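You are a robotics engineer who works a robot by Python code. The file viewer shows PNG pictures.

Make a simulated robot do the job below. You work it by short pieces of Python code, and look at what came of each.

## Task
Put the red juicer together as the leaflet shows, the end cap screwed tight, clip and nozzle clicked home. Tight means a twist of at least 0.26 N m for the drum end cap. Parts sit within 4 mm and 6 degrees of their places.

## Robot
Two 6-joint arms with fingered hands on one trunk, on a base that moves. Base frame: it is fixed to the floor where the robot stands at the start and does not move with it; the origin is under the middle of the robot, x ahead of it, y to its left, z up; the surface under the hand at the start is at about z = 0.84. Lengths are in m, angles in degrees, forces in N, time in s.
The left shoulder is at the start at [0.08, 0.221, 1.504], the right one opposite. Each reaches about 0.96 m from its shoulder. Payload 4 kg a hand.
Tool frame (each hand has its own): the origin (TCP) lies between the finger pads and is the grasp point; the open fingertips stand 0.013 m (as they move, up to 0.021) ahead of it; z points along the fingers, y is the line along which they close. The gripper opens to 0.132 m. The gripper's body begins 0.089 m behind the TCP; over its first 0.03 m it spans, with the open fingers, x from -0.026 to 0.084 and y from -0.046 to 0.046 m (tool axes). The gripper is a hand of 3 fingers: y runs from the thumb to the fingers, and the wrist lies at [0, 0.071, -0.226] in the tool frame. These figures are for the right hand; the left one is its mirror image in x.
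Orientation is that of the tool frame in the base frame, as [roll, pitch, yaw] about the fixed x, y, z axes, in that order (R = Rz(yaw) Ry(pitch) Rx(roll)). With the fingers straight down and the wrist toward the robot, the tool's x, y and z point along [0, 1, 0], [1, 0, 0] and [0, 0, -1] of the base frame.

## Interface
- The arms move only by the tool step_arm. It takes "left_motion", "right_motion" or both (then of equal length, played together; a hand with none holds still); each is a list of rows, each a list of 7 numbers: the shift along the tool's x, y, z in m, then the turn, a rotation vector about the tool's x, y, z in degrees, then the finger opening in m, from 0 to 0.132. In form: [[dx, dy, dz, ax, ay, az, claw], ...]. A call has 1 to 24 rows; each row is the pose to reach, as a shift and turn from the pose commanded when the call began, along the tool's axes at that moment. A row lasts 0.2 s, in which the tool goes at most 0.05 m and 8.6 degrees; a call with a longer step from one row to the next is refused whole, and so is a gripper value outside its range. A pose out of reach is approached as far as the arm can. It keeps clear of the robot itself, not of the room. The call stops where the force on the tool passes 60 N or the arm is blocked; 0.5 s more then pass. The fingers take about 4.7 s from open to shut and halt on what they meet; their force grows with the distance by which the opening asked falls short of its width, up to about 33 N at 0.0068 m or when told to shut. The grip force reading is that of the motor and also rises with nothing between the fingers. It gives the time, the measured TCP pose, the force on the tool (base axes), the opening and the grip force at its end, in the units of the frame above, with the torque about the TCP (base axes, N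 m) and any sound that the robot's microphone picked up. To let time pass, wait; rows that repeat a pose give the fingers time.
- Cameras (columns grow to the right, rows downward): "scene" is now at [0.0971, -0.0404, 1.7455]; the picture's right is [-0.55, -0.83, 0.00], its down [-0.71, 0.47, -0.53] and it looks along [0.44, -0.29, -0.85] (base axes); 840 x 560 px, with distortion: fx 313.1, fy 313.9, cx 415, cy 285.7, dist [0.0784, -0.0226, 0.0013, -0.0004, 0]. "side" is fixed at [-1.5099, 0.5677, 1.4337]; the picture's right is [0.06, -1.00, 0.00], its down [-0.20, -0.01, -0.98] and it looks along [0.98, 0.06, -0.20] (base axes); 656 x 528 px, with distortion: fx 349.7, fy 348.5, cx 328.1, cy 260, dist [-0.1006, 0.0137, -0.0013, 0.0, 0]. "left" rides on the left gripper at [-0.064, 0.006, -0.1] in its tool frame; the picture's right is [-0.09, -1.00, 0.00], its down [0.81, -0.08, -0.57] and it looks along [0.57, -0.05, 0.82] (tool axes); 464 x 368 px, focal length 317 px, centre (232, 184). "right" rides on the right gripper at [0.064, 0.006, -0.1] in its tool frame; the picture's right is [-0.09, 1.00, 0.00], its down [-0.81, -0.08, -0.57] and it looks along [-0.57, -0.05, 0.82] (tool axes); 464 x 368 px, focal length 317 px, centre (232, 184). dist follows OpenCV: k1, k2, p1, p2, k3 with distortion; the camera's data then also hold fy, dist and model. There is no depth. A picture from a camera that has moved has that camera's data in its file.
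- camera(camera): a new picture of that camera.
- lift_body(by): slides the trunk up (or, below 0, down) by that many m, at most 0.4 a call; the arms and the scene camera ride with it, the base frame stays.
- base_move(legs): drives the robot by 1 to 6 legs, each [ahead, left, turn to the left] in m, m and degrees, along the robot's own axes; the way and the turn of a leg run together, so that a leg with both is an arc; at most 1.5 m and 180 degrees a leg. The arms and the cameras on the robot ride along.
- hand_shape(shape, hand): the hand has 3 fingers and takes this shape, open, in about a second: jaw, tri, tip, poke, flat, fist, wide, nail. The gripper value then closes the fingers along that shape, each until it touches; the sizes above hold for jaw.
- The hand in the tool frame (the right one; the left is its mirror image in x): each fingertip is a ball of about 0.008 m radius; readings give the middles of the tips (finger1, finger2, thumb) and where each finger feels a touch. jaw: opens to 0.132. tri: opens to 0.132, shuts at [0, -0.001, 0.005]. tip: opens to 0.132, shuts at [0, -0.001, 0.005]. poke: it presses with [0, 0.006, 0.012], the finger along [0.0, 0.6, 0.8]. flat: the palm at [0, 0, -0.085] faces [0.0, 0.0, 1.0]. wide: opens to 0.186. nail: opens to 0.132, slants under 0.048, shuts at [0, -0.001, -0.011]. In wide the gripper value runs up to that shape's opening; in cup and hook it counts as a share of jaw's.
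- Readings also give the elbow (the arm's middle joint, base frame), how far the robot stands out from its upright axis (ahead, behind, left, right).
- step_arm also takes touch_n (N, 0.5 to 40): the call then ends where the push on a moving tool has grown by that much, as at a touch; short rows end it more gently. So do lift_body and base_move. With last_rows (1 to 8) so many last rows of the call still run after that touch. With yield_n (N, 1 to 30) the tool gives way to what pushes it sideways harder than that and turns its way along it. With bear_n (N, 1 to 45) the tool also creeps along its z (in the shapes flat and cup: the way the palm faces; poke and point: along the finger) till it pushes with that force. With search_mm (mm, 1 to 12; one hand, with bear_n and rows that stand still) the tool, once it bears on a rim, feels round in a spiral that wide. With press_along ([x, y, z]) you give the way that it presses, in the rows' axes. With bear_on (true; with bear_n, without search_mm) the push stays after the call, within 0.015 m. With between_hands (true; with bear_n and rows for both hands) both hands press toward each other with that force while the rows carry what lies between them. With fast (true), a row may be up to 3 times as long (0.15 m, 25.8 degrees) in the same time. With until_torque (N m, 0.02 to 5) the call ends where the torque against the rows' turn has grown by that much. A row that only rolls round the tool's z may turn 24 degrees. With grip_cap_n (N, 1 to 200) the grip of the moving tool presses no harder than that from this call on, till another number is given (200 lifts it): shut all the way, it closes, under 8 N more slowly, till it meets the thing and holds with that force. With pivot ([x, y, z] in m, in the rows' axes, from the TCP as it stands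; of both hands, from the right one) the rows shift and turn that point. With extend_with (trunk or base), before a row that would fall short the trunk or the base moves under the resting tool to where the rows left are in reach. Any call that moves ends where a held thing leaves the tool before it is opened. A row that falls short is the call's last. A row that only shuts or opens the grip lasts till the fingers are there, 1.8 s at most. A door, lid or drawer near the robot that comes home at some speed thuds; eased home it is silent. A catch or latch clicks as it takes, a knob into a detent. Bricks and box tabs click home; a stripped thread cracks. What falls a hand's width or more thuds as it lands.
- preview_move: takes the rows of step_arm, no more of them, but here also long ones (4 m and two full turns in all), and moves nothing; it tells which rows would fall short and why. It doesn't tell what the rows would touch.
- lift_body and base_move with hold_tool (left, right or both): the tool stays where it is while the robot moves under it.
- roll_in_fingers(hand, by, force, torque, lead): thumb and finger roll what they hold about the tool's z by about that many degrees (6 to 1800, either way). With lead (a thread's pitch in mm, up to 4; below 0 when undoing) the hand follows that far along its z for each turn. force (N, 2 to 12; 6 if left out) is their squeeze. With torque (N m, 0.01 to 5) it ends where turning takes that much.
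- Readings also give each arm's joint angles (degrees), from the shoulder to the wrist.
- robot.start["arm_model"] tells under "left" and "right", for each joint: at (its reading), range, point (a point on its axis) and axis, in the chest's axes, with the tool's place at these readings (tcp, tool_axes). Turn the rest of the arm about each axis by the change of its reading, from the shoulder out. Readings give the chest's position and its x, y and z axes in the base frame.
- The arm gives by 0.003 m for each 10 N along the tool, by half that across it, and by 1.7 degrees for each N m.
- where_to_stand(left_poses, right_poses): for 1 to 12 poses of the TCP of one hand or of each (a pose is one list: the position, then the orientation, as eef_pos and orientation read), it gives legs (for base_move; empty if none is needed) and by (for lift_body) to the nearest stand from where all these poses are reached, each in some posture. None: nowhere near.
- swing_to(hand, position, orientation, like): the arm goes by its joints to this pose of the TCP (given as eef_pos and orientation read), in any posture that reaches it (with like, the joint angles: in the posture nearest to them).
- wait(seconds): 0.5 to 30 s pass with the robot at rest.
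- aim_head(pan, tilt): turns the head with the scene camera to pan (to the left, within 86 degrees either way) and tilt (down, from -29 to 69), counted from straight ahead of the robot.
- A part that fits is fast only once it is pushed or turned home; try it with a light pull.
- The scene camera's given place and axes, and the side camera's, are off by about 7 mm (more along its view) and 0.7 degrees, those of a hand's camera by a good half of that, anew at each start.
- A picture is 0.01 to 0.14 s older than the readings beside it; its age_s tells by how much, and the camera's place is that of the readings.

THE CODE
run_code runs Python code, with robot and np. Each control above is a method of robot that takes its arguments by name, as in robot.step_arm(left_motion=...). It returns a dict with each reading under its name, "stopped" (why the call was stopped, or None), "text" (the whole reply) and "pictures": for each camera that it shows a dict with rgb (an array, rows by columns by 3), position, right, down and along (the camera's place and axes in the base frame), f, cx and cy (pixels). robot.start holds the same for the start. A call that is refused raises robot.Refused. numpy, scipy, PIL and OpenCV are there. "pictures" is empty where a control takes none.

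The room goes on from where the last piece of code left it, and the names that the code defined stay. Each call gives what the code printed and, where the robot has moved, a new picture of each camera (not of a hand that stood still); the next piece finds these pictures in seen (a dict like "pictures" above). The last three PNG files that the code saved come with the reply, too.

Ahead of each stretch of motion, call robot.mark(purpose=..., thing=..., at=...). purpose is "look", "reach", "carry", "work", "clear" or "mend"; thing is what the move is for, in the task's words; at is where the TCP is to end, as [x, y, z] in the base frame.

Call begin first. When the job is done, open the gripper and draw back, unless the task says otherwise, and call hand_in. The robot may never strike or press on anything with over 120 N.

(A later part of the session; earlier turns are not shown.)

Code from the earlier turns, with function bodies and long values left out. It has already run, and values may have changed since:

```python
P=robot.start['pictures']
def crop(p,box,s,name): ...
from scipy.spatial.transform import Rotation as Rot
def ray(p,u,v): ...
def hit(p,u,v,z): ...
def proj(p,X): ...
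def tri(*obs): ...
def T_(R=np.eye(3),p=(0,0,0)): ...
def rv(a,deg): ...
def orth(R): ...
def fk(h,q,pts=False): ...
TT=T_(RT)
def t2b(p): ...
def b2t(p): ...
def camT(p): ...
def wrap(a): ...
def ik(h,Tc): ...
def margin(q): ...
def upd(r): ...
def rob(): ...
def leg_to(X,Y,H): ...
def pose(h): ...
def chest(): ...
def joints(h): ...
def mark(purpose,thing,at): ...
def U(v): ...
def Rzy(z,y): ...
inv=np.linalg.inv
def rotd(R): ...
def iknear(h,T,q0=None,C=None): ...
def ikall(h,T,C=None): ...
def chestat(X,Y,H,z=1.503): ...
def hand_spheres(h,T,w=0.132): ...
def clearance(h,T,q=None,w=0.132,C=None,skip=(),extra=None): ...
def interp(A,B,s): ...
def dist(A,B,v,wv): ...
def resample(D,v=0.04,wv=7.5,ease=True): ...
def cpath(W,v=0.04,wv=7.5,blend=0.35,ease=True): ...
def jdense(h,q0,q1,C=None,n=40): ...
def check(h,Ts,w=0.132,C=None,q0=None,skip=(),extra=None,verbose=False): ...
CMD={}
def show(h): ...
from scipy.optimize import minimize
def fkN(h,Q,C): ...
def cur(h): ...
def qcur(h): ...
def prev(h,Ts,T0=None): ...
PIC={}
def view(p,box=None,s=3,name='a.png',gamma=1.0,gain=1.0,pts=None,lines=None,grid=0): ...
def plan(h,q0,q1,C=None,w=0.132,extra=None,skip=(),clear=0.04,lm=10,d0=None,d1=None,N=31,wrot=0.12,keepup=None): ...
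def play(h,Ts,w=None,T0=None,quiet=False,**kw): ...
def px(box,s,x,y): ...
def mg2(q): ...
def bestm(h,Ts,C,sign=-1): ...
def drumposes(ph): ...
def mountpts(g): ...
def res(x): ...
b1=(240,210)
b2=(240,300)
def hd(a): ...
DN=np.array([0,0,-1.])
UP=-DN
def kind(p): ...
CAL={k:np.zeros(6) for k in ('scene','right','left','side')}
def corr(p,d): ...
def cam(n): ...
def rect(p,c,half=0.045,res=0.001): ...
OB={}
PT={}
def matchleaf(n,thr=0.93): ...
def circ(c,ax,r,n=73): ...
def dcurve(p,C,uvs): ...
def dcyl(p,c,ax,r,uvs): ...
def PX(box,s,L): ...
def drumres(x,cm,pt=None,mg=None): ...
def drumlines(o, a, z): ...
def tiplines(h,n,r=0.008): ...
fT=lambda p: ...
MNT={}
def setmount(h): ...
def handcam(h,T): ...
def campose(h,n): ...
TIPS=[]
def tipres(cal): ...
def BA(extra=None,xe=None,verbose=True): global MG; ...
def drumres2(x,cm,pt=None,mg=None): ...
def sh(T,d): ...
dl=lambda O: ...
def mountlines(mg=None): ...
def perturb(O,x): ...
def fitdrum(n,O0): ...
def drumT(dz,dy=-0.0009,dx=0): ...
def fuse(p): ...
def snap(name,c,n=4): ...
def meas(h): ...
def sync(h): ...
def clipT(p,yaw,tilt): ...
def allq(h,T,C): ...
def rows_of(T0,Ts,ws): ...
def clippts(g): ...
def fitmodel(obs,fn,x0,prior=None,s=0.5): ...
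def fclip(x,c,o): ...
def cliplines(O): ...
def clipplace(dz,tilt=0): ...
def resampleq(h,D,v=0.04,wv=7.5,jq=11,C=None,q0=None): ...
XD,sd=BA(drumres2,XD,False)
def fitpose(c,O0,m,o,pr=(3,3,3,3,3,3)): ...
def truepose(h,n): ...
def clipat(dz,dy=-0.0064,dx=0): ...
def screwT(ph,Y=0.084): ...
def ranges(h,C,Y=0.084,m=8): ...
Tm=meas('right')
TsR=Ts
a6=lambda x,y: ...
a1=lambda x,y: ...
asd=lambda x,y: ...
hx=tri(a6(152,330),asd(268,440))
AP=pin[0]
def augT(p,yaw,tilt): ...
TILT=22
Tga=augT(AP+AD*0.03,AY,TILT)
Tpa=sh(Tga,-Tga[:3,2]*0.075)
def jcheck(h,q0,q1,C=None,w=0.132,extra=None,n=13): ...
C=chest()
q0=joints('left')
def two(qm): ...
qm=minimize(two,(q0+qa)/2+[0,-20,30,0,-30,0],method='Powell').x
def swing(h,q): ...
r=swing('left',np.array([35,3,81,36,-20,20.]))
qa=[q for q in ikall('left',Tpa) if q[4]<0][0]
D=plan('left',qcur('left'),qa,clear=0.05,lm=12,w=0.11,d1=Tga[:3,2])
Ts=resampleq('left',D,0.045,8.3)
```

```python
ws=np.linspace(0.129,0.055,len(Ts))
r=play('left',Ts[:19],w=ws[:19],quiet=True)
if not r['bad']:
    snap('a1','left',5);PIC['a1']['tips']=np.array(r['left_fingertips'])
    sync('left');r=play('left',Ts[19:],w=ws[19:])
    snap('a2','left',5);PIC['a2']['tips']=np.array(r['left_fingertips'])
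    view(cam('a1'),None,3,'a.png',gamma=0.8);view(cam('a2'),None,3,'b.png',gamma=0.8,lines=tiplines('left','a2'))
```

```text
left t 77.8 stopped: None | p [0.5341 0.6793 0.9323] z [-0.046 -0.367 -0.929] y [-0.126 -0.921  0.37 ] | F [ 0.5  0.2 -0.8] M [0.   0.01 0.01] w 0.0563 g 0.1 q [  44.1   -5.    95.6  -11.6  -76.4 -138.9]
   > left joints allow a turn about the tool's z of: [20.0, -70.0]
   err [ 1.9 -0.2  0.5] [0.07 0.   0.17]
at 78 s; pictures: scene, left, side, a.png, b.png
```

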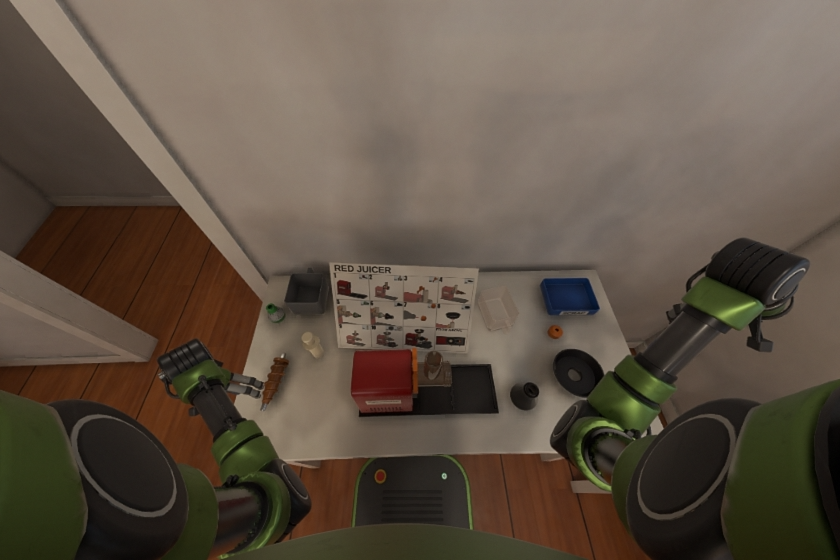

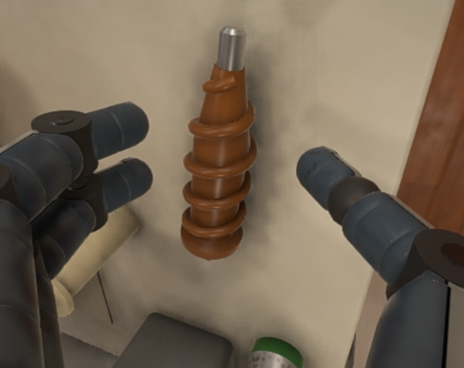

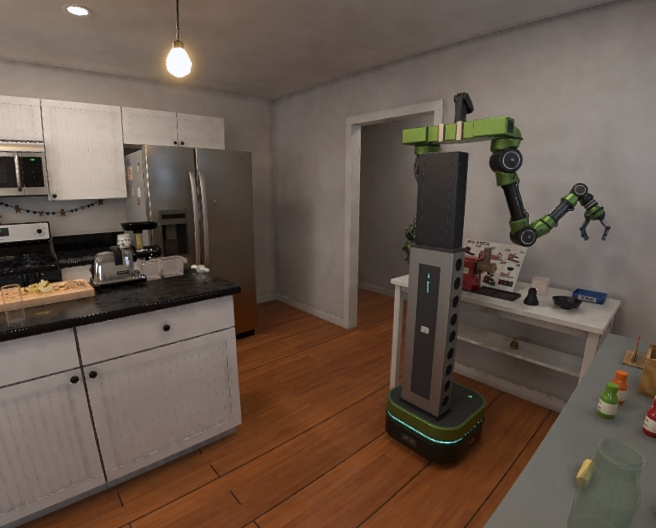

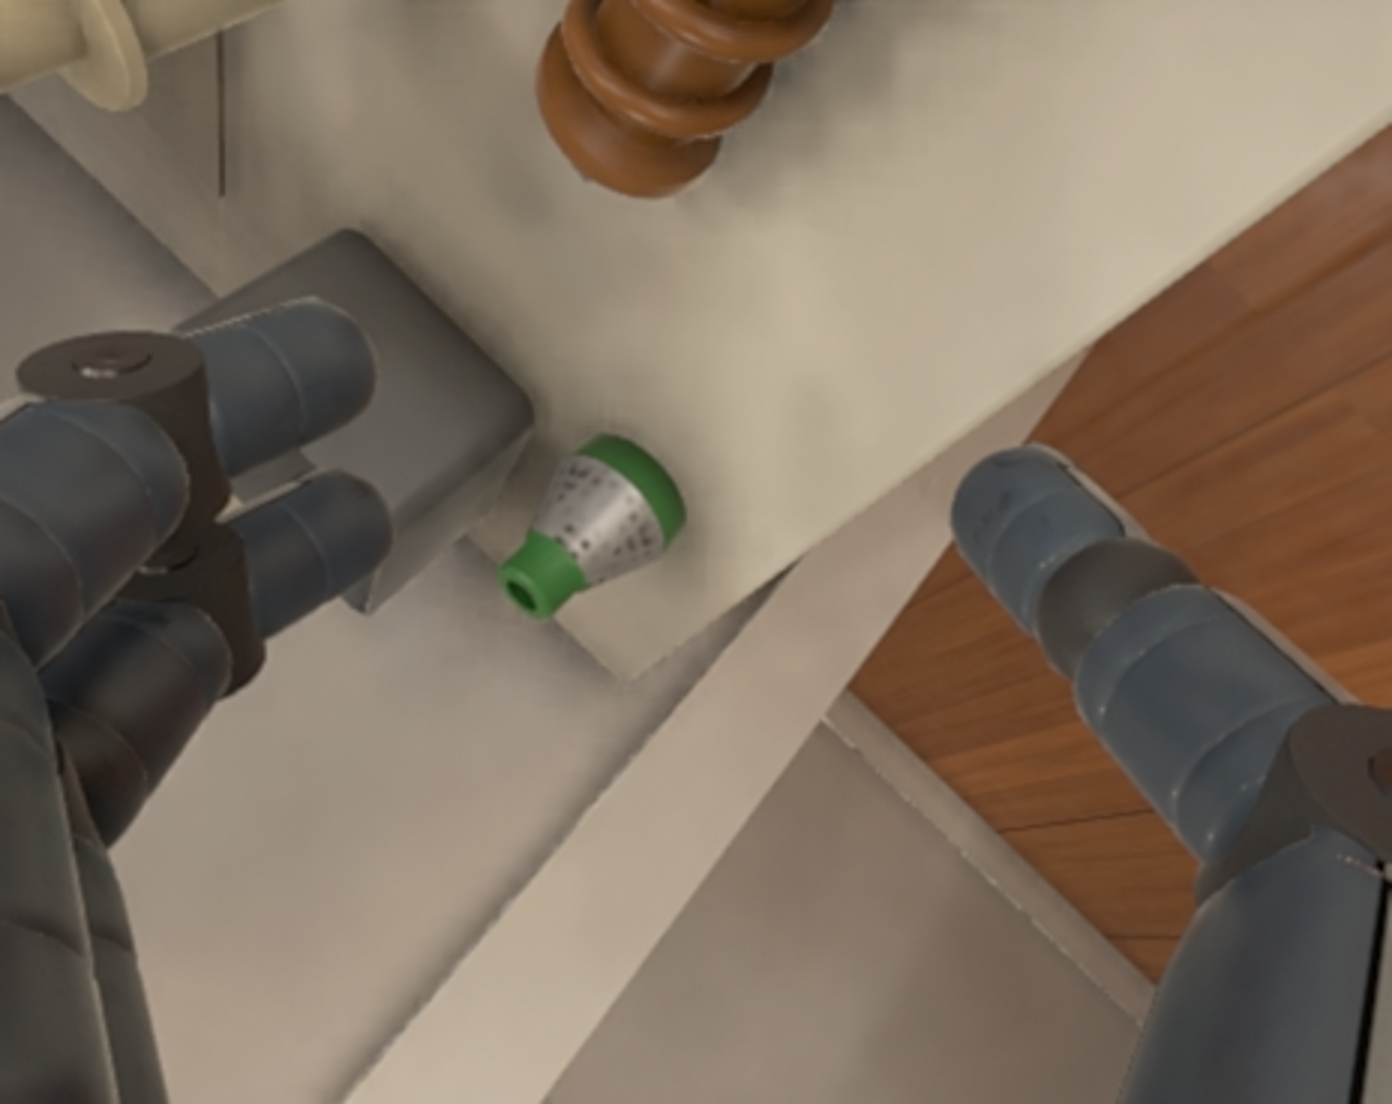

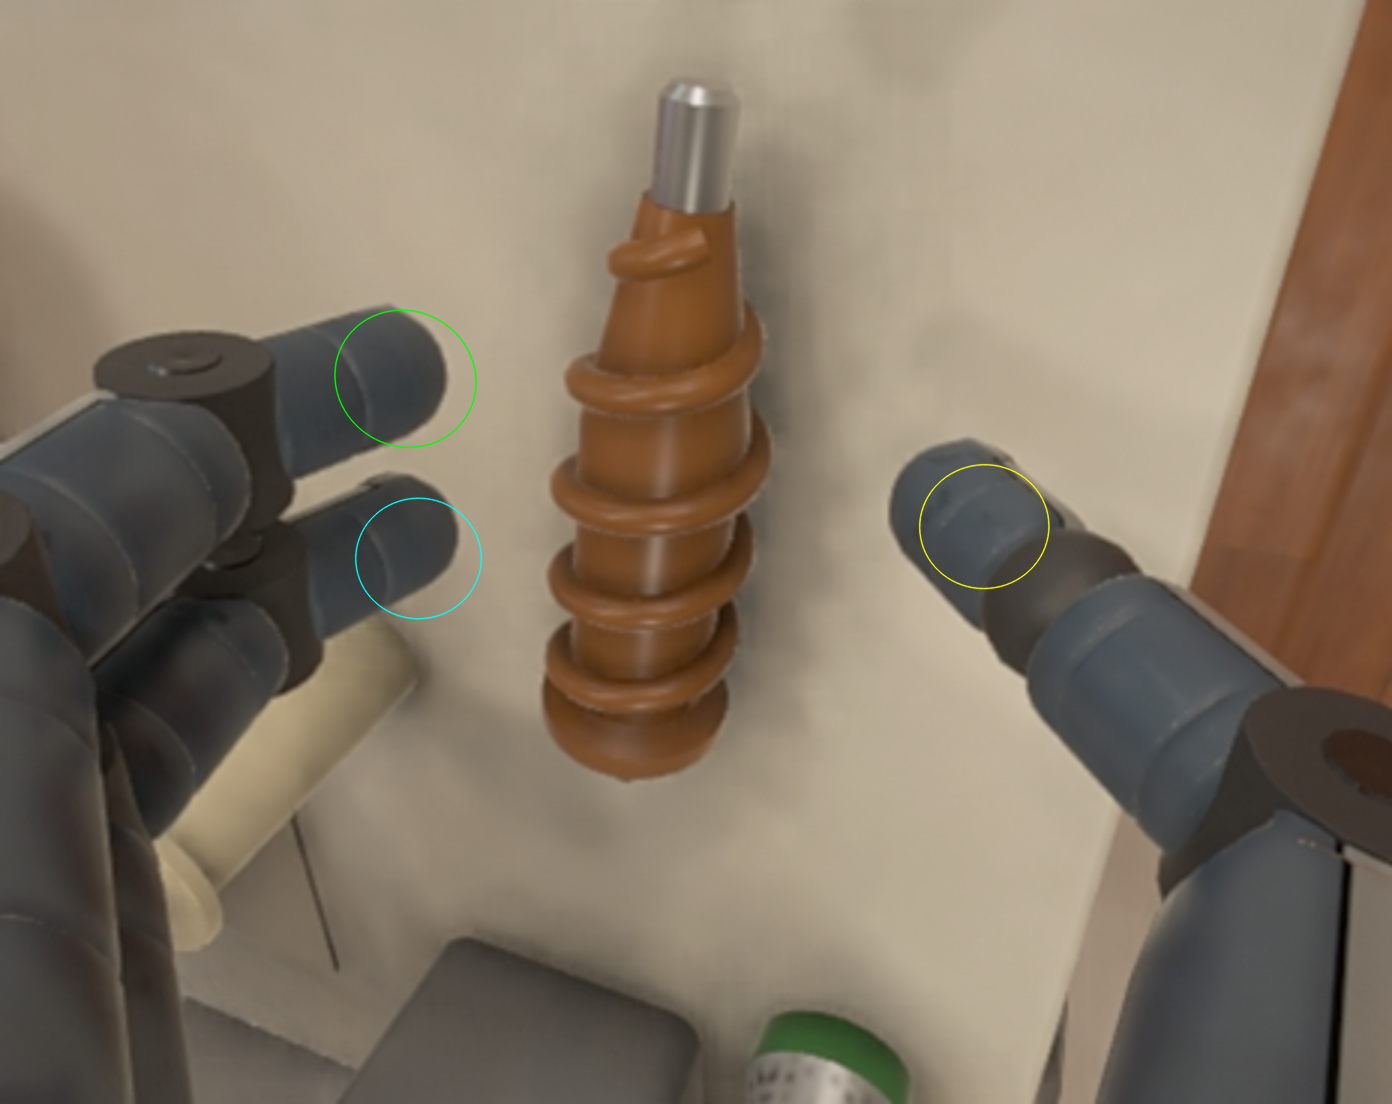

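```python
def remount(h):
    ps=[p for p in PIC.values() if 'Tr' in p and kind(p)==h]
    Ms=[inv(p['T'+h[0]])@p['raw'] for p in ps]
    r0=robot.start;Ms.append(inv(T_(Rot.from_euler('xyz',r0[h+'_orientation'],degrees=True).as_matrix(),r0[h+'_eef_pos']))@fT(P[h]))
    M=np.mean(Ms,0);return T_(orth(M[:3,:3]),M[:3,3])
print(remount('right'),MNT['right'],remount('left'),sep='\n')
Mx=np.diag([-1,1,1,1.]);MNT['left']=Mx@remount('right')@Mx
for n in ('a1','a2'):
    p=PIC[n];p.update(handcam('left',interp(p['raw']@inv(MNT['left']),p['Tl'],0.5)));print(p['tips'])
for n,LL in dict(a2=[[(446,375),(436,338),(412,313),(432,413)],[(458,533),(448,500),(425,479),(446,568)],[(889,510),(898,477),(922,453),(902,548)]],a1=[[(377,373),(366,335),(342,309),(361,412)],[(392,530),(382,499),(358,479),(378,566)],[(950,515),(960,480),(985,458),(963,552)]]).items():
    for t,L,x,z in zip(PIC[n]['tips'],LL,(-.012,.012,0),(.0049,.0049,.004)): TIPS.append(('left',np.array([x,t[1],z]),PX((0,0),3,L)))
OB['scrtop']={'leaf':px((0,0),3.3,84,279),'s_a':px(b1,6,168,353),'s_c':px(b2,7,203,43),'s_d':px((235,280),7,161,88),'a1':px((0,0),3,520,594)}
OB['pin']={'c6':px((175,260),12,1315,385),'d1':px((55,0),10,153,264),'a2':px((0,0),3,699,86)}
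OB['tabBL']={'a1':px((0,0),3,628,682),'s_a':px(b1,6,168,195)}
print(matchleaf('s_d',0.92))
XD,sd=BA(drumres2,XD,True);print(tipres(CAL).round(1));print(PT['scrtop'],PT['pin'],PT['tabBL'])
view(cam('a2'),(170,205,255,270),12,'a.png',gamma=0.8);view(cam('a1'),(170,0,285,75),10,'b.png',gamma=0.8);view(cam('c6'),(180,270,215,305),25,'c.png',gamma=0.7,gain=1.3)
```

```text
[[-0.0932 -0.8146 -0.5725  0.064 ]
 [ 0.9956 -0.0764 -0.0534  0.0062]
 [-0.0002 -0.5749  0.8182 -0.0997]
 [ 0.      0.      0.      1.    ]]
[[-0.0929 -0.8144 -0.5728  0.0635]
 [ 0.9957 -0.0762 -0.053   0.0066]
 [-0.0005 -0.5752  0.818  -0.0994]
 [ 0.      0.      0.      1.    ]]
[[-0.0921  0.8144  0.5729 -0.0643]
 [-0.9958 -0.0748 -0.0537  0.0057]
 [-0.0009 -0.5754  0.8179 -0.0986]
 [ 0.      0.      0.      1.    ]]
[[-0.0127  0.0438  0.0055]
 [ 0.0121  0.0433  0.0053]
 [ 0.     -0.0447  0.0039]]
[[-0.0127  0.0359  0.0056]
 [ 0.0126  0.036   0.0044]
 [ 0.0005 -0.037   0.004 ]]
[('L00', 0.0, -0.1), ('L01', 0.5, -0.2), ('L02', 0.4, -0.1), ('L10', 0.1, -0.0), ('L11', 0.1, -0.1), ('L20', 0.1, -0.0), ('L30', 0.1, -0.1), ('L31', -0.0, 0.1)]
a1 2 0.22 scrtop [ 0.19  0.04  0.03 -0.01  0.03 -0.  ]
a2 1 0.03 pin [ 0.06  0.05  0.03 -0.    0.    0.  ]
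c6 1 0.54 pin [ 0.43 -0.11 -0.42  0.03 -0.01  0.03]
d1 4 0.5 plateNL [-0.7   0.19 -0.34 -0.02 -0.12 -0.01]
d2 1 0.49 plateNL [ 0.47  0.01 -0.42  0.04  0.01 -0.01]
d5 2 0.1 L10 [-0.7   0.03  0.12  0.02  0.03 -0.01]
d6 3 0.05 L21 [ 0.44 -0.08  0.07 -0.01 -0.    0.06]
d7 4 0.08 L21 [ 0.37 -0.4  -0.   -0.    0.03  0.01]
d8 4 0.06 L30 [ 0.48  0.1  -0.44  0.01  0.03  0.04]
leaf 12 0.29 scrtop [ 0.14  0.06 -0.27 -0.03  0.03 -0.04]
m2 12 0.08 L02 [-0.44  0.1   1.01 -0.   -0.01 -0.04]
m3 11 0.14 L10 [ 0.68 -0.3   1.42  0.01  0.04  0.  ]
s_0 11 0.37 pushtop [ 0.09  0.07 -0.18 -0.02  0.01 -0.  ]
s_a 13 0.97 plateNL [-0.03  0.05  0.12 -0.01 -0.    0.01]
s_b 8 0.07 L31 [-0.01  0.02 -0.08 -0.01 -0.   -0.01]
s_c 13 0.35 scrtop [-0.01 -0.12  0.25  0.06  0.01  0.  ]
s_d 9 0.16 scrtop [ 0.02  0.01 -0.1  -0.01 -0.   -0.  ]
scene [ 3.34  2.53  0.35  0.27  0.32 -0.18] +- [2.11 2.01 1.45 0.13 0.13 0.08]
right [ 1.93  1.71  5.47 -0.01 -0.15  0.39] +- [0.27 0.25 0.44 0.05 0.05 0.07]
left [ 3.17  1.46  0.93 -0.1   0.35 -0.04] +- [0.67 0.51 0.82 0.18 0.27 0.21]
mount [ 0.5431  0.2323  0.9951  0.3953  0.0406  0.0474  0.034   0.0111  0.0082  0.0394 -0.0406 -0.048 ] +- [0.0003 0.0004 0.0005 0.118 ]
[-0.2 -0.3 -0.3 -0.4  0.6  0.6  0.4 -0.   1.   1.2  1.3  0.8  0.3  0.2  0.   0.3  0.7  0.9  0.8  0.3  0.2  0.1  0.2  0.4  0.  -0.3 -0.3  0.2 -0.7
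 -0.6 -0.4 -0.9 -0.2 -0.2 -0.1 -0. ]
[0.804  0.69   0.9065] [0.4965 0.6572 0.8613] [0.9735 0.7552 0.8344]
at 78 s; pictures: a.png, b.png, c.png
```

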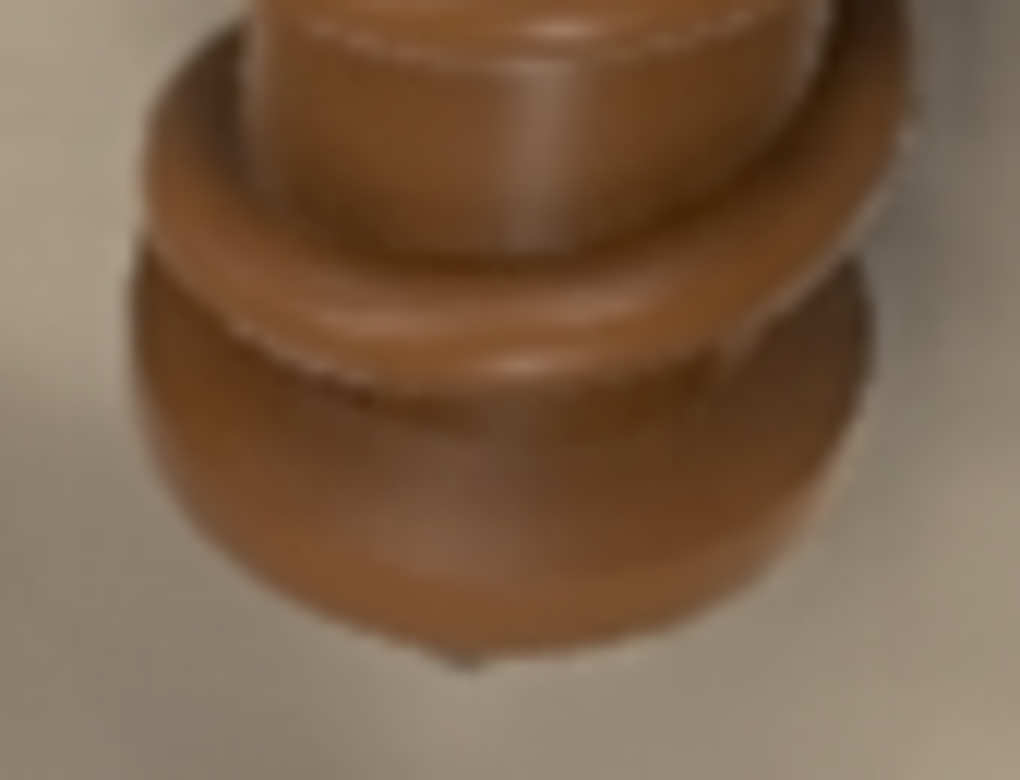

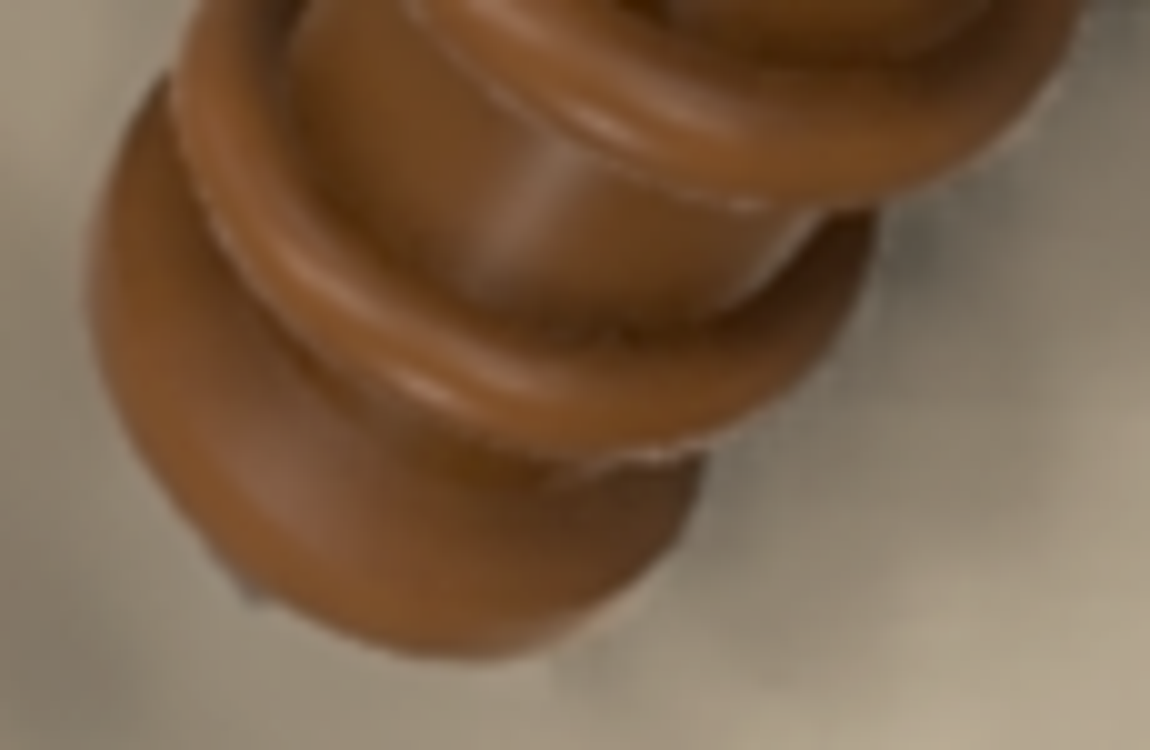

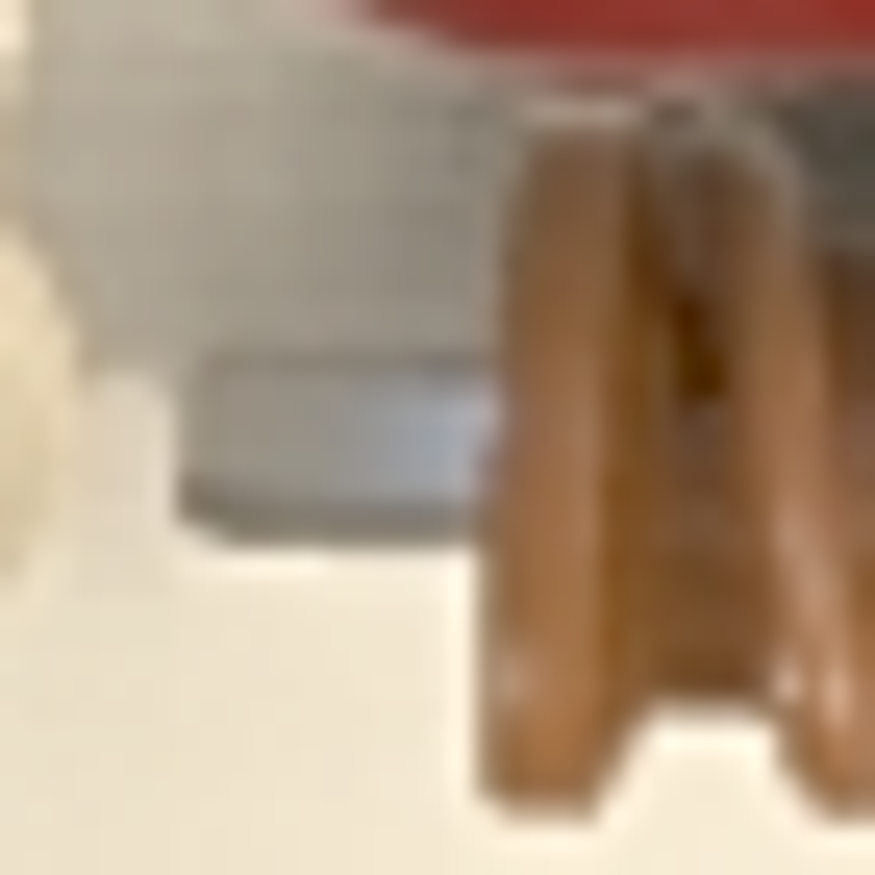

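```python
def augframe(x): return T_(rv(UP,x[3])@rv([0,-1,0],x[4]),x[:3]*1e-3)   # x from pin end toward hex, z up
def faug(x,c,o):
    O=augframe(x);p0=O[:3,3];a,b,z=O[:3,:3].T;rp,rc,rd,ld,lh,ang=x[5:11];R=[]
    if 'pinend' in o: R.append(proj(c,p0)[0]-o['pinend'])
    if 'pin' in o: R.append(dcyl(c,p0+a*.01,a,rp*1e-3,o['pin']))
    if 'core' in o: R.append(dcyl(c,p0+a*.1,a,rc*1e-3,o['core']))
    if 'discside' in o: R.append(dcyl(c,p0+a*.14,a,rd*1e-3,o['discside']))
    if 'disc' in o: R.append(dcurve(c,circ(p0+a*ld*1e-3,a,rd*1e-3),o['disc']))
    if 'vert' in o: R.append(proj(c,p0+a*lh*1e-3+0.0062*(z*np.cos(np.radians(ang))+b*np.sin(np.radians(ang))))[0]-o['vert'])
    return np.concatenate(R)
AO={'a2':dict(pinend=OB['pin']['a2'],pin=PX((0,0),3,[(657,105),(652,185),(739,110),(733,195)]),core=PX((0,0),3,[(580,435),(573,540),(571,630),(749,410),(734,530),(718,620)]),disc=PX((170,205),12,[(200,535),(770,575),(560,655),(350,620),(145,430),(850,450)]),vert=px((170,205),12,467,668)),
'a1':dict(disc=PX((170,0),10,[(130,455),(200,545),(350,640),(470,663),(600,630),(85,330)]),vert=px((170,0),10,250,600)),
'c6':dict(pinend=OB['pin']['c6'],discside=PX((180,270),25,[(560,125),(545,815)]),core=PX((175,260),12,[(530,236),(530,468),(690,242),(720,477)]),pin=PX((175,260),12,[(1250,337),(1250,428)])),
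'd1':dict(pinend=OB['pin']['d1'],pin=PX((55,0),10,[(130,202),(250,172),(200,325),(295,296)]),core=PX((55,0),10,[(950,216),(1150,158)]),discside=PX((55,0),10,[(1350,168)]))}
XA=fitmodel(AO,faug,[496.5,657,861,-8,0,6,16,23,146,165,30])
OA=augframe(XA);o,d=ray(cam('c6'),*px((180,270),25,350,450));print('c6 view angle',np.degrees(np.arctan2(-d@OA[:3,1],-d[2])))
def axial(c,uv,O,r=0):
    o,d=ray(c,*uv);a=O[:3,0];s=np.linalg.lstsq(np.stack([a,-d],1),o-O[:3,3],rcond=None)[0];return round(s[0]*1e3,1),round(np.linalg.norm(O[:3,3]+a*s[0]-o-d*s[1])*1e3,1)
print([axial(cam('a2'),uv,OA) for uv in PX((0,0),3,[(641,195),(737,203),(620,285),(744,300),(600,350),(565,378),(768,335),(551,485),(773,450),(609,262)])])
print([axial(cam('c6'),uv,OA) for uv in PX((180,270),25,[(175,450),(220,548),(480,800),(600,810)])])
```

```text
[496.57 657.46 861.23  -8.73   0.27   6.93  17.06  22.92 145.42 165.86  21.43] 
+- [0.44 0.45 0.79 0.13 0.24 0.15 0.17 0.25 0.96 1.08 3.22] max res px 1.4 nz 0.21
c6 view angle -53.49705847009565
[(np.float64(18.5), np.float64(8.5)), (np.float64(17.9), np.float64(8.6)), (np.float64(35.2), np.float64(11.1)), (np.float64(35.2), np.float64(12.4)), (np.float64(48.4), np.float64(14.1)), (np.float64(54.5), np.float64(20.6)), (np.float64(41.1), np.float64(17.9)), (np.float64(79.3), np.float64(22.7)), (np.float64(65.1), np.float64(22.8)), (np.float64(31.0), np.float64(13.4))]
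[(np.float64(168.4), np.float64(0.7)), (np.float64(164.8), np.float64(5.6)), (np.float64(145.9), np.float64(21.2)), (np.float64(137.7), np.float64(21.5))]
at 78 s; pictures: none, as the robot has not moved
```

```python
Tga=augT(OA[:3,3]+OA[:3,0]*0.026,XA[3],TILT);Tga=sh(Tga,-Tga[:3,2]*0.0035)
sync('left');mark('reach','auger',Tga[:3,3])
Ts=cpath([cur('left'),Tga],v=0.02)
r=play('left',Ts,w=np.maximum(0.041,np.linspace(0.051,0.036,len(Ts))))
snap('a3','left',4);print(inv(Tga)@meas('left'))
def auglines(O):
    p0=O[:3,3];a=O[:3,0];return [circ(p0+a*s*1e-3,a,r*1e-3) for s,r in ((1.5,7),(18,8.5),(65,17),(145.5,23))]
view(cam('a3'),(100,60,380,368),3.2,'a.png',gamma=0.8,lines=auglines(OA)+tiplines('left','a3'))
```

```text
left t 79.3 stopped: None | p [0.5219 0.6542 0.8645] z [-0.052 -0.368 -0.928] y [-0.14  -0.918  0.371] | F [0.5 0.2 0. ] M [-0.01  0.02  0.  ] w 0.0411 g 0.1 q [  42.4   -6.7   86.   -12.7  -65.6 -135.6]
   > left joints allow a turn about the tool's z of: [20.0, -90.0]
   err [-0.6 -0.6 -0.1] [ 0.17 -0.23  0.13]
[[ 1.      0.0007  0.004  -0.0007]
 [-0.0007  1.     -0.0036  0.0011]
 [-0.004   0.0036  1.      0.0002]
 [ 0.      0.      0.      1.    ]]
at 79 s; pictures: scene, left, side, a.png
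```

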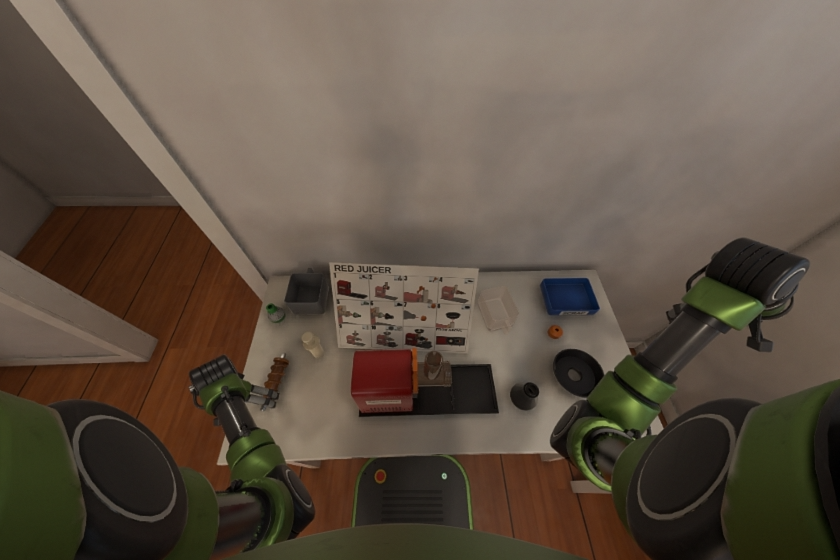

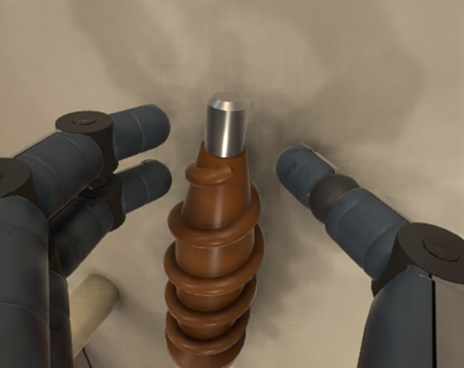

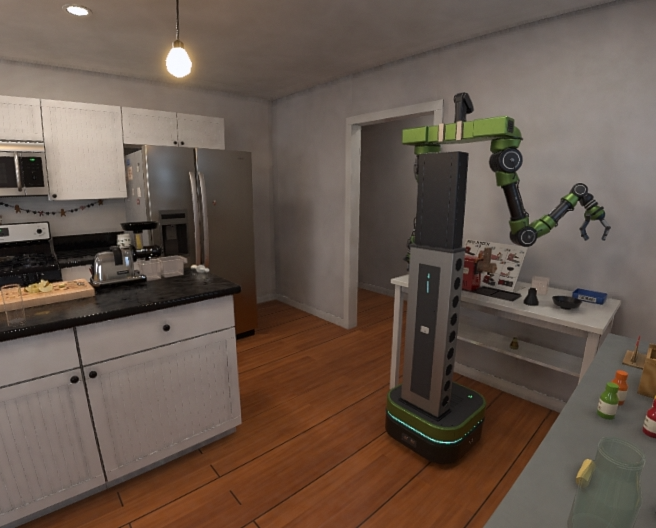

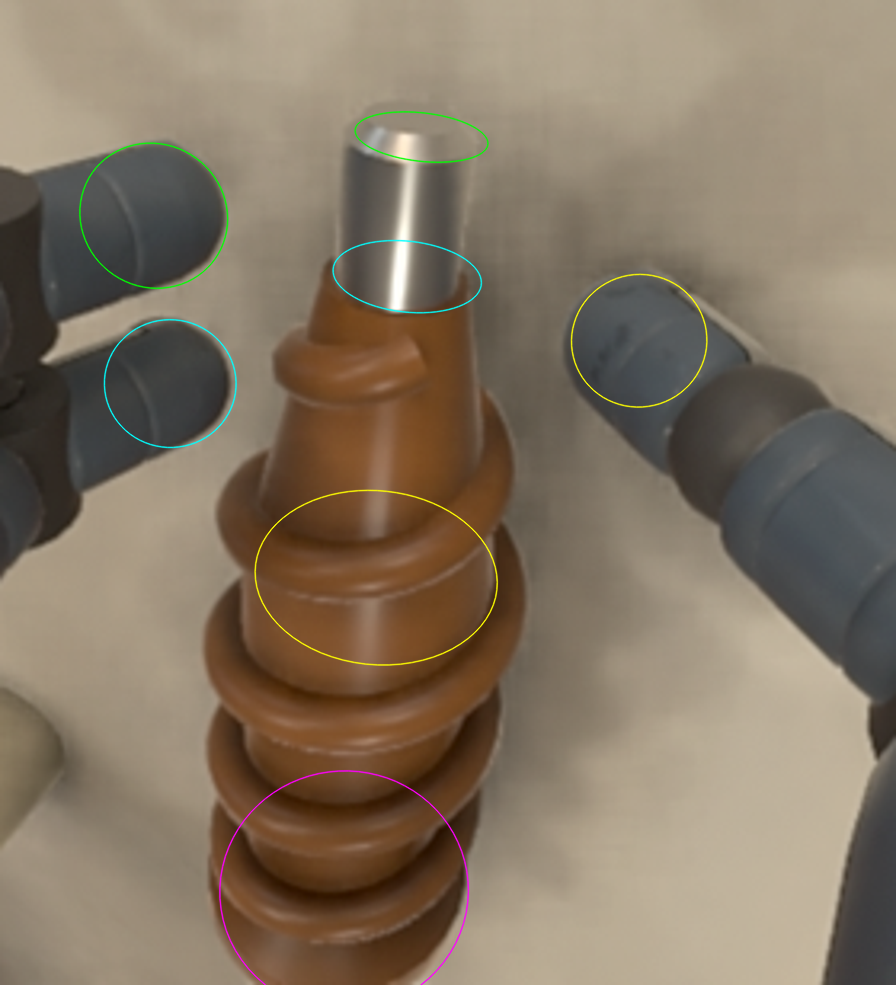

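```python
T=cur('left')
r=play('left',[T,T],w=[0.0,0.0]);print(r['left_fingertips'])
snap('a4','left',4)
view(cam('a4'),(100,60,380,368),3.2,'a.png',gamma=0.8,lines=auglines(OA))
```

```text
left t 82.1 stopped: None | p [0.522  0.6541 0.864 ] z [-0.054 -0.367 -0.928] y [-0.139 -0.918  0.371] | F [-0.3 -0.4  0.5] M [ 0.04  0.01 -0.01] w 0.0231 g 23.2 q [  42.4   -6.7   85.9  -12.7  -65.6 -135.6]
   > left_mean force: [0.0, 0.12, 0.06]
   > left_touch: [[-0.0098, 0.0074, 0.0018], [0.014, 0.0157, 0.0013], [0.0014, -0.012, 0.0008]]
   > right_mean force: [0.1, -0.1, 0.02]
   > left joints allow a turn about the tool's z of: [20.0, -90.0]
   err [-0.5 -0.7 -0.6] [ 0.18 -0.13  0.13]
[[-0.0111, 0.0113, 0.0043], [0.012, 0.0212, 0.0041], [-0.0007, -0.0178, 0.0011]]
at 82 s; pictures: scene, left, side, a.png
```

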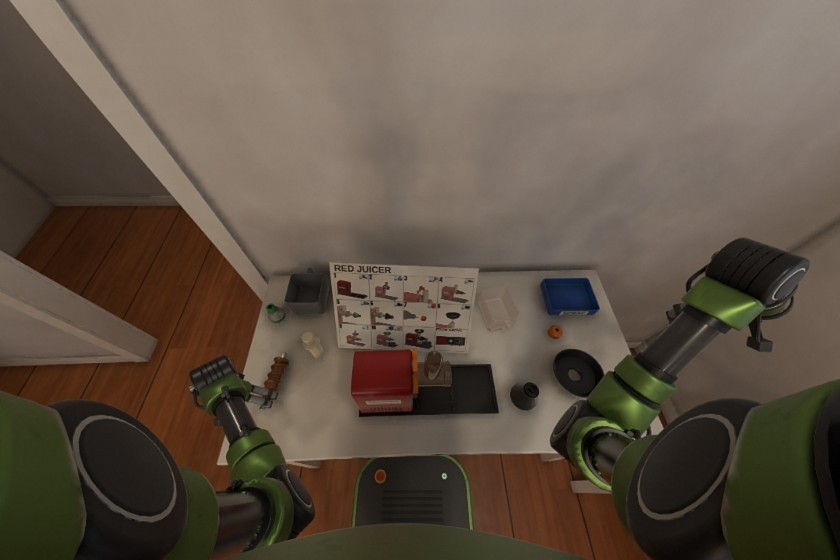

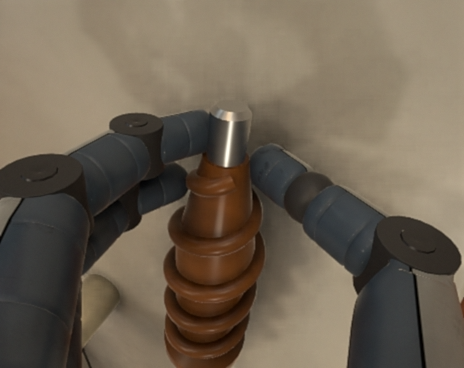

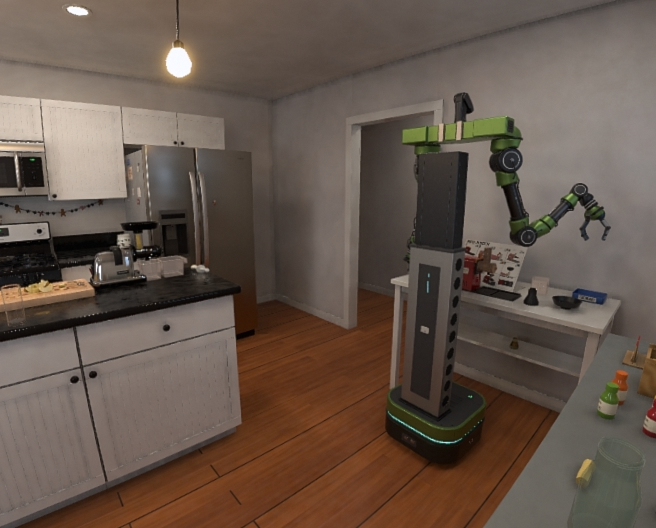

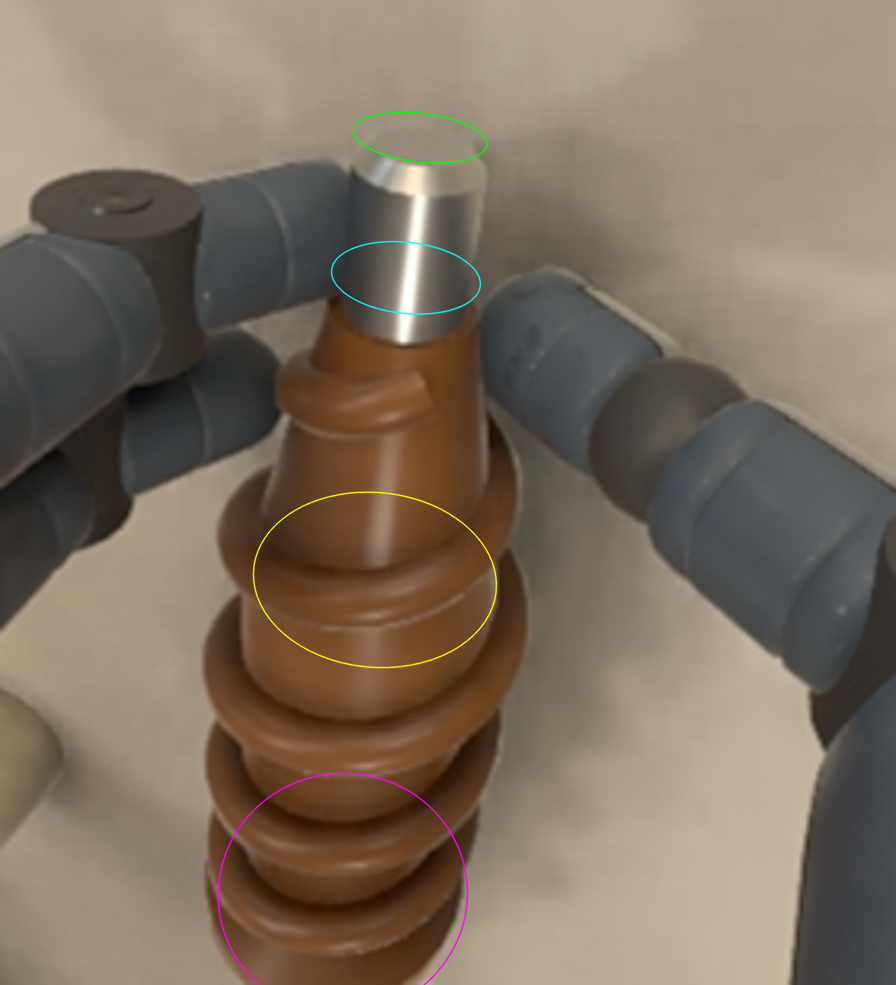

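```python
mark('carry','auger',[0.544,0.113,0.998])
T=cur('left')
r=play('left',[sh(T,UP*z) for z in (0.005,0.012,0.02)]);print(r['left_fingertips'])
snap('a5','left',4)
GA=inv(campose('left','a4'))@OA
view(cam('a5'),(100,60,380,368),3.2,'a.png',gamma=0.8,lines=auglines(campose('left','a5')@GA))
```

```text
left t 83.3 stopped: None | p [0.5205 0.6549 0.8843] z [-0.056 -0.365 -0.929] y [-0.141 -0.918  0.37 ] | F [-0.5 -0.6 -2.1] M [0.04 0.07 0.  ] w 0.0223 g 33.2 q [  42.4   -7.4   90.1  -12.5  -69.  -136.4]
   > left_touch: [[-0.0095, 0.006, 0.0016], [0.0128, 0.0164, 0.0029], [0.002, -0.0111, 0.0015]]
   > left joints allow a turn about the tool's z of: [20.0, -80.0]
   err [-2.   0.1 -0.3] [ 0.3  -0.05  0.03]
[[-0.0122, 0.01, 0.0043], [0.0116, 0.0199, 0.0042], [0.0005, -0.0167, 0.0016]]
at 83 s; pictures: scene, left, side, a.png
```

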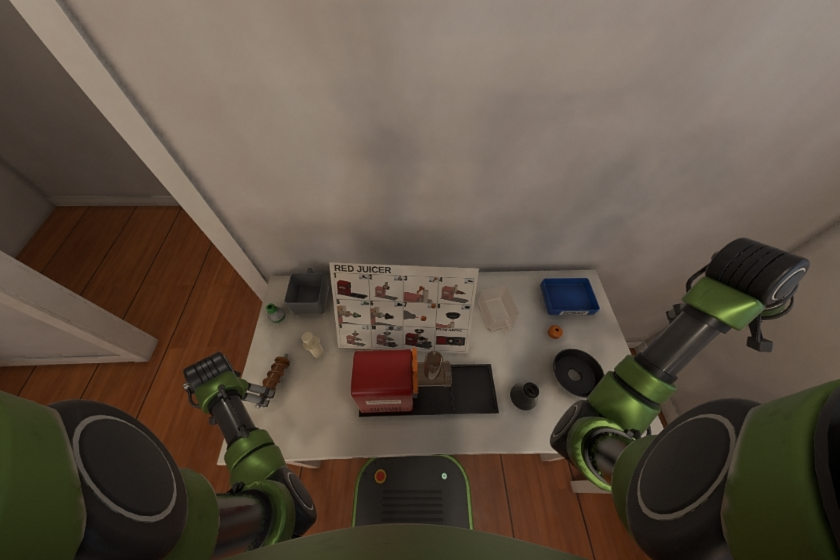

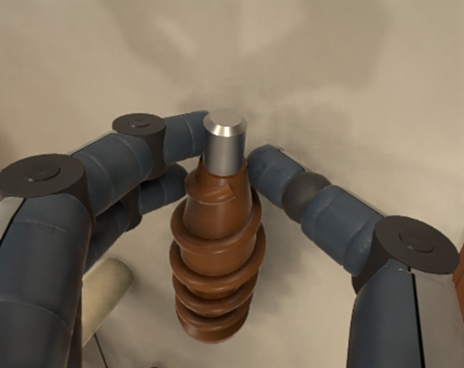

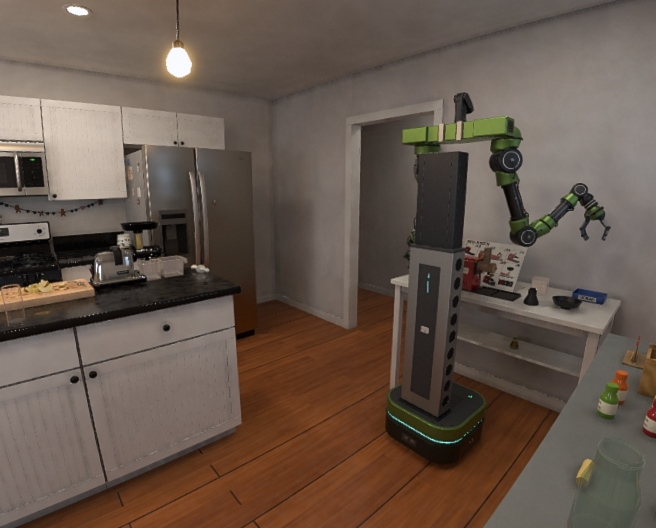

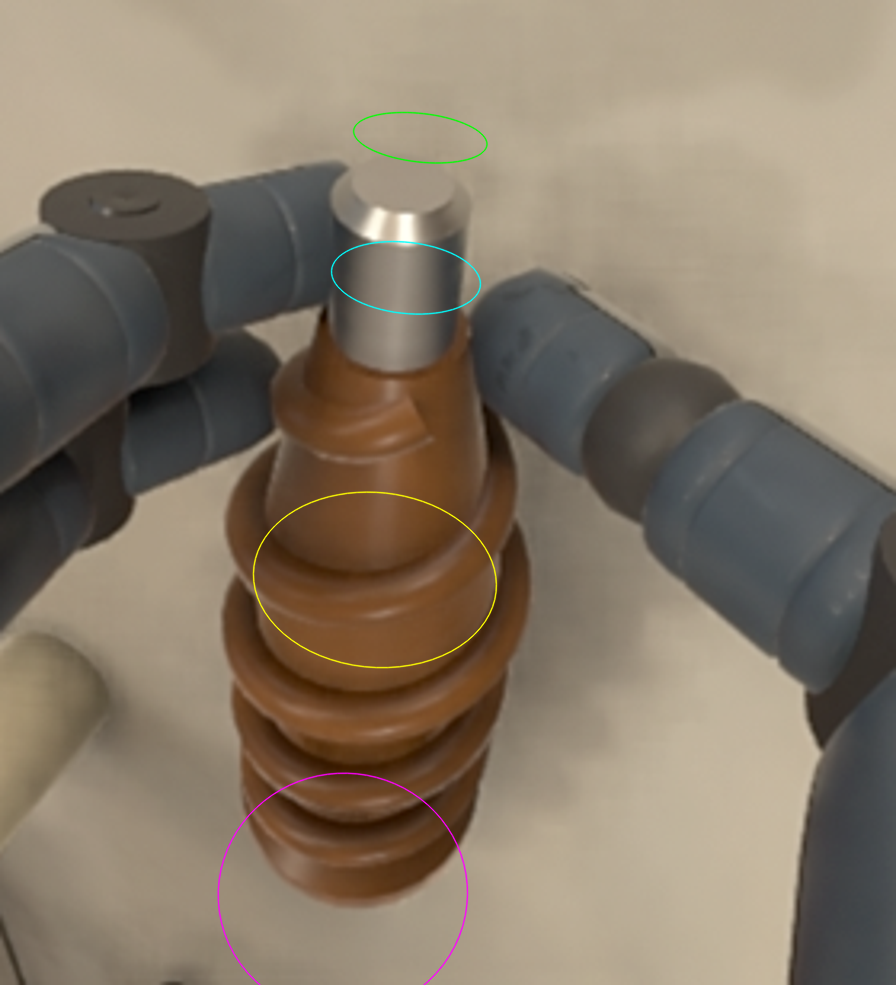

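```python
TILT=18
Tg2=augT(OA[:3,3]+OA[:3,0]*0.076,XA[3],TILT);Tg2=sh(Tg2,-Tg2[:3,2]*0.0058+Tg2[:3,1]*0.001)
mark('mend','auger',Tg2[:3,3])
Td=sh(T,DN*0.0035)
r=play('left',[sh(T,UP*0.012),sh(T,UP*0.003),Td,Td,sh(T,UP*0.001)],w=[0,0,0,0.036,0.042])
if not r['bad']:
    Ts=cpath([cur('left'),interp(cur('left'),Tg2,0.3)],v=0.005,ease=False)
    r=play('left',Ts,w=np.linspace(0.047,0.058,len(Ts)))
    snap('a6','left',4)
    view(cam('a6'),(100,30,380,368),3.2,'a.png',gamma=0.8,lines=auglines(OA))
```

```text
left t 85.5 stopped: None | p [0.5207 0.6537 0.8669] z [-0.051 -0.366 -0.929] y [-0.139 -0.919  0.37 ] | F [ 0.3 -1.3  1.6] M [ 0.04  0.01 -0.03] w 0.0438 g 0.0 q [  42.4   -6.9   86.4  -12.7  -65.8 -135.7]
   > left_touch: [-, -, [-0.0011, -0.034, 0.0139]]
   > left joints allow a turn about the tool's z of: [20.0, -90.0]
   err [-1.8 -1.1  1.3] [ 0.27 -0.24  0.23]
left t 86.9 stopped: None | p [0.5356 0.6522 0.8694] z [-0.056 -0.341 -0.938] y [-0.137 -0.928  0.345] | F [-2.2  1.2  4.7] M [0.21 0.04 0.08] w 0.0611 g 0.1 q [  39.4   -6.    86.   -14.9  -66.3 -132. ]
   > left_touch: [-, -, [0.0019, -0.0448, 0.0139]]
   > left joints allow a turn about the tool's z of: [30.0, -90.0]
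   err [-1.7 -0.2  3.3] [0.64 0.21 0.23]
at 87 s; pictures: scene, left, side, a.png
```

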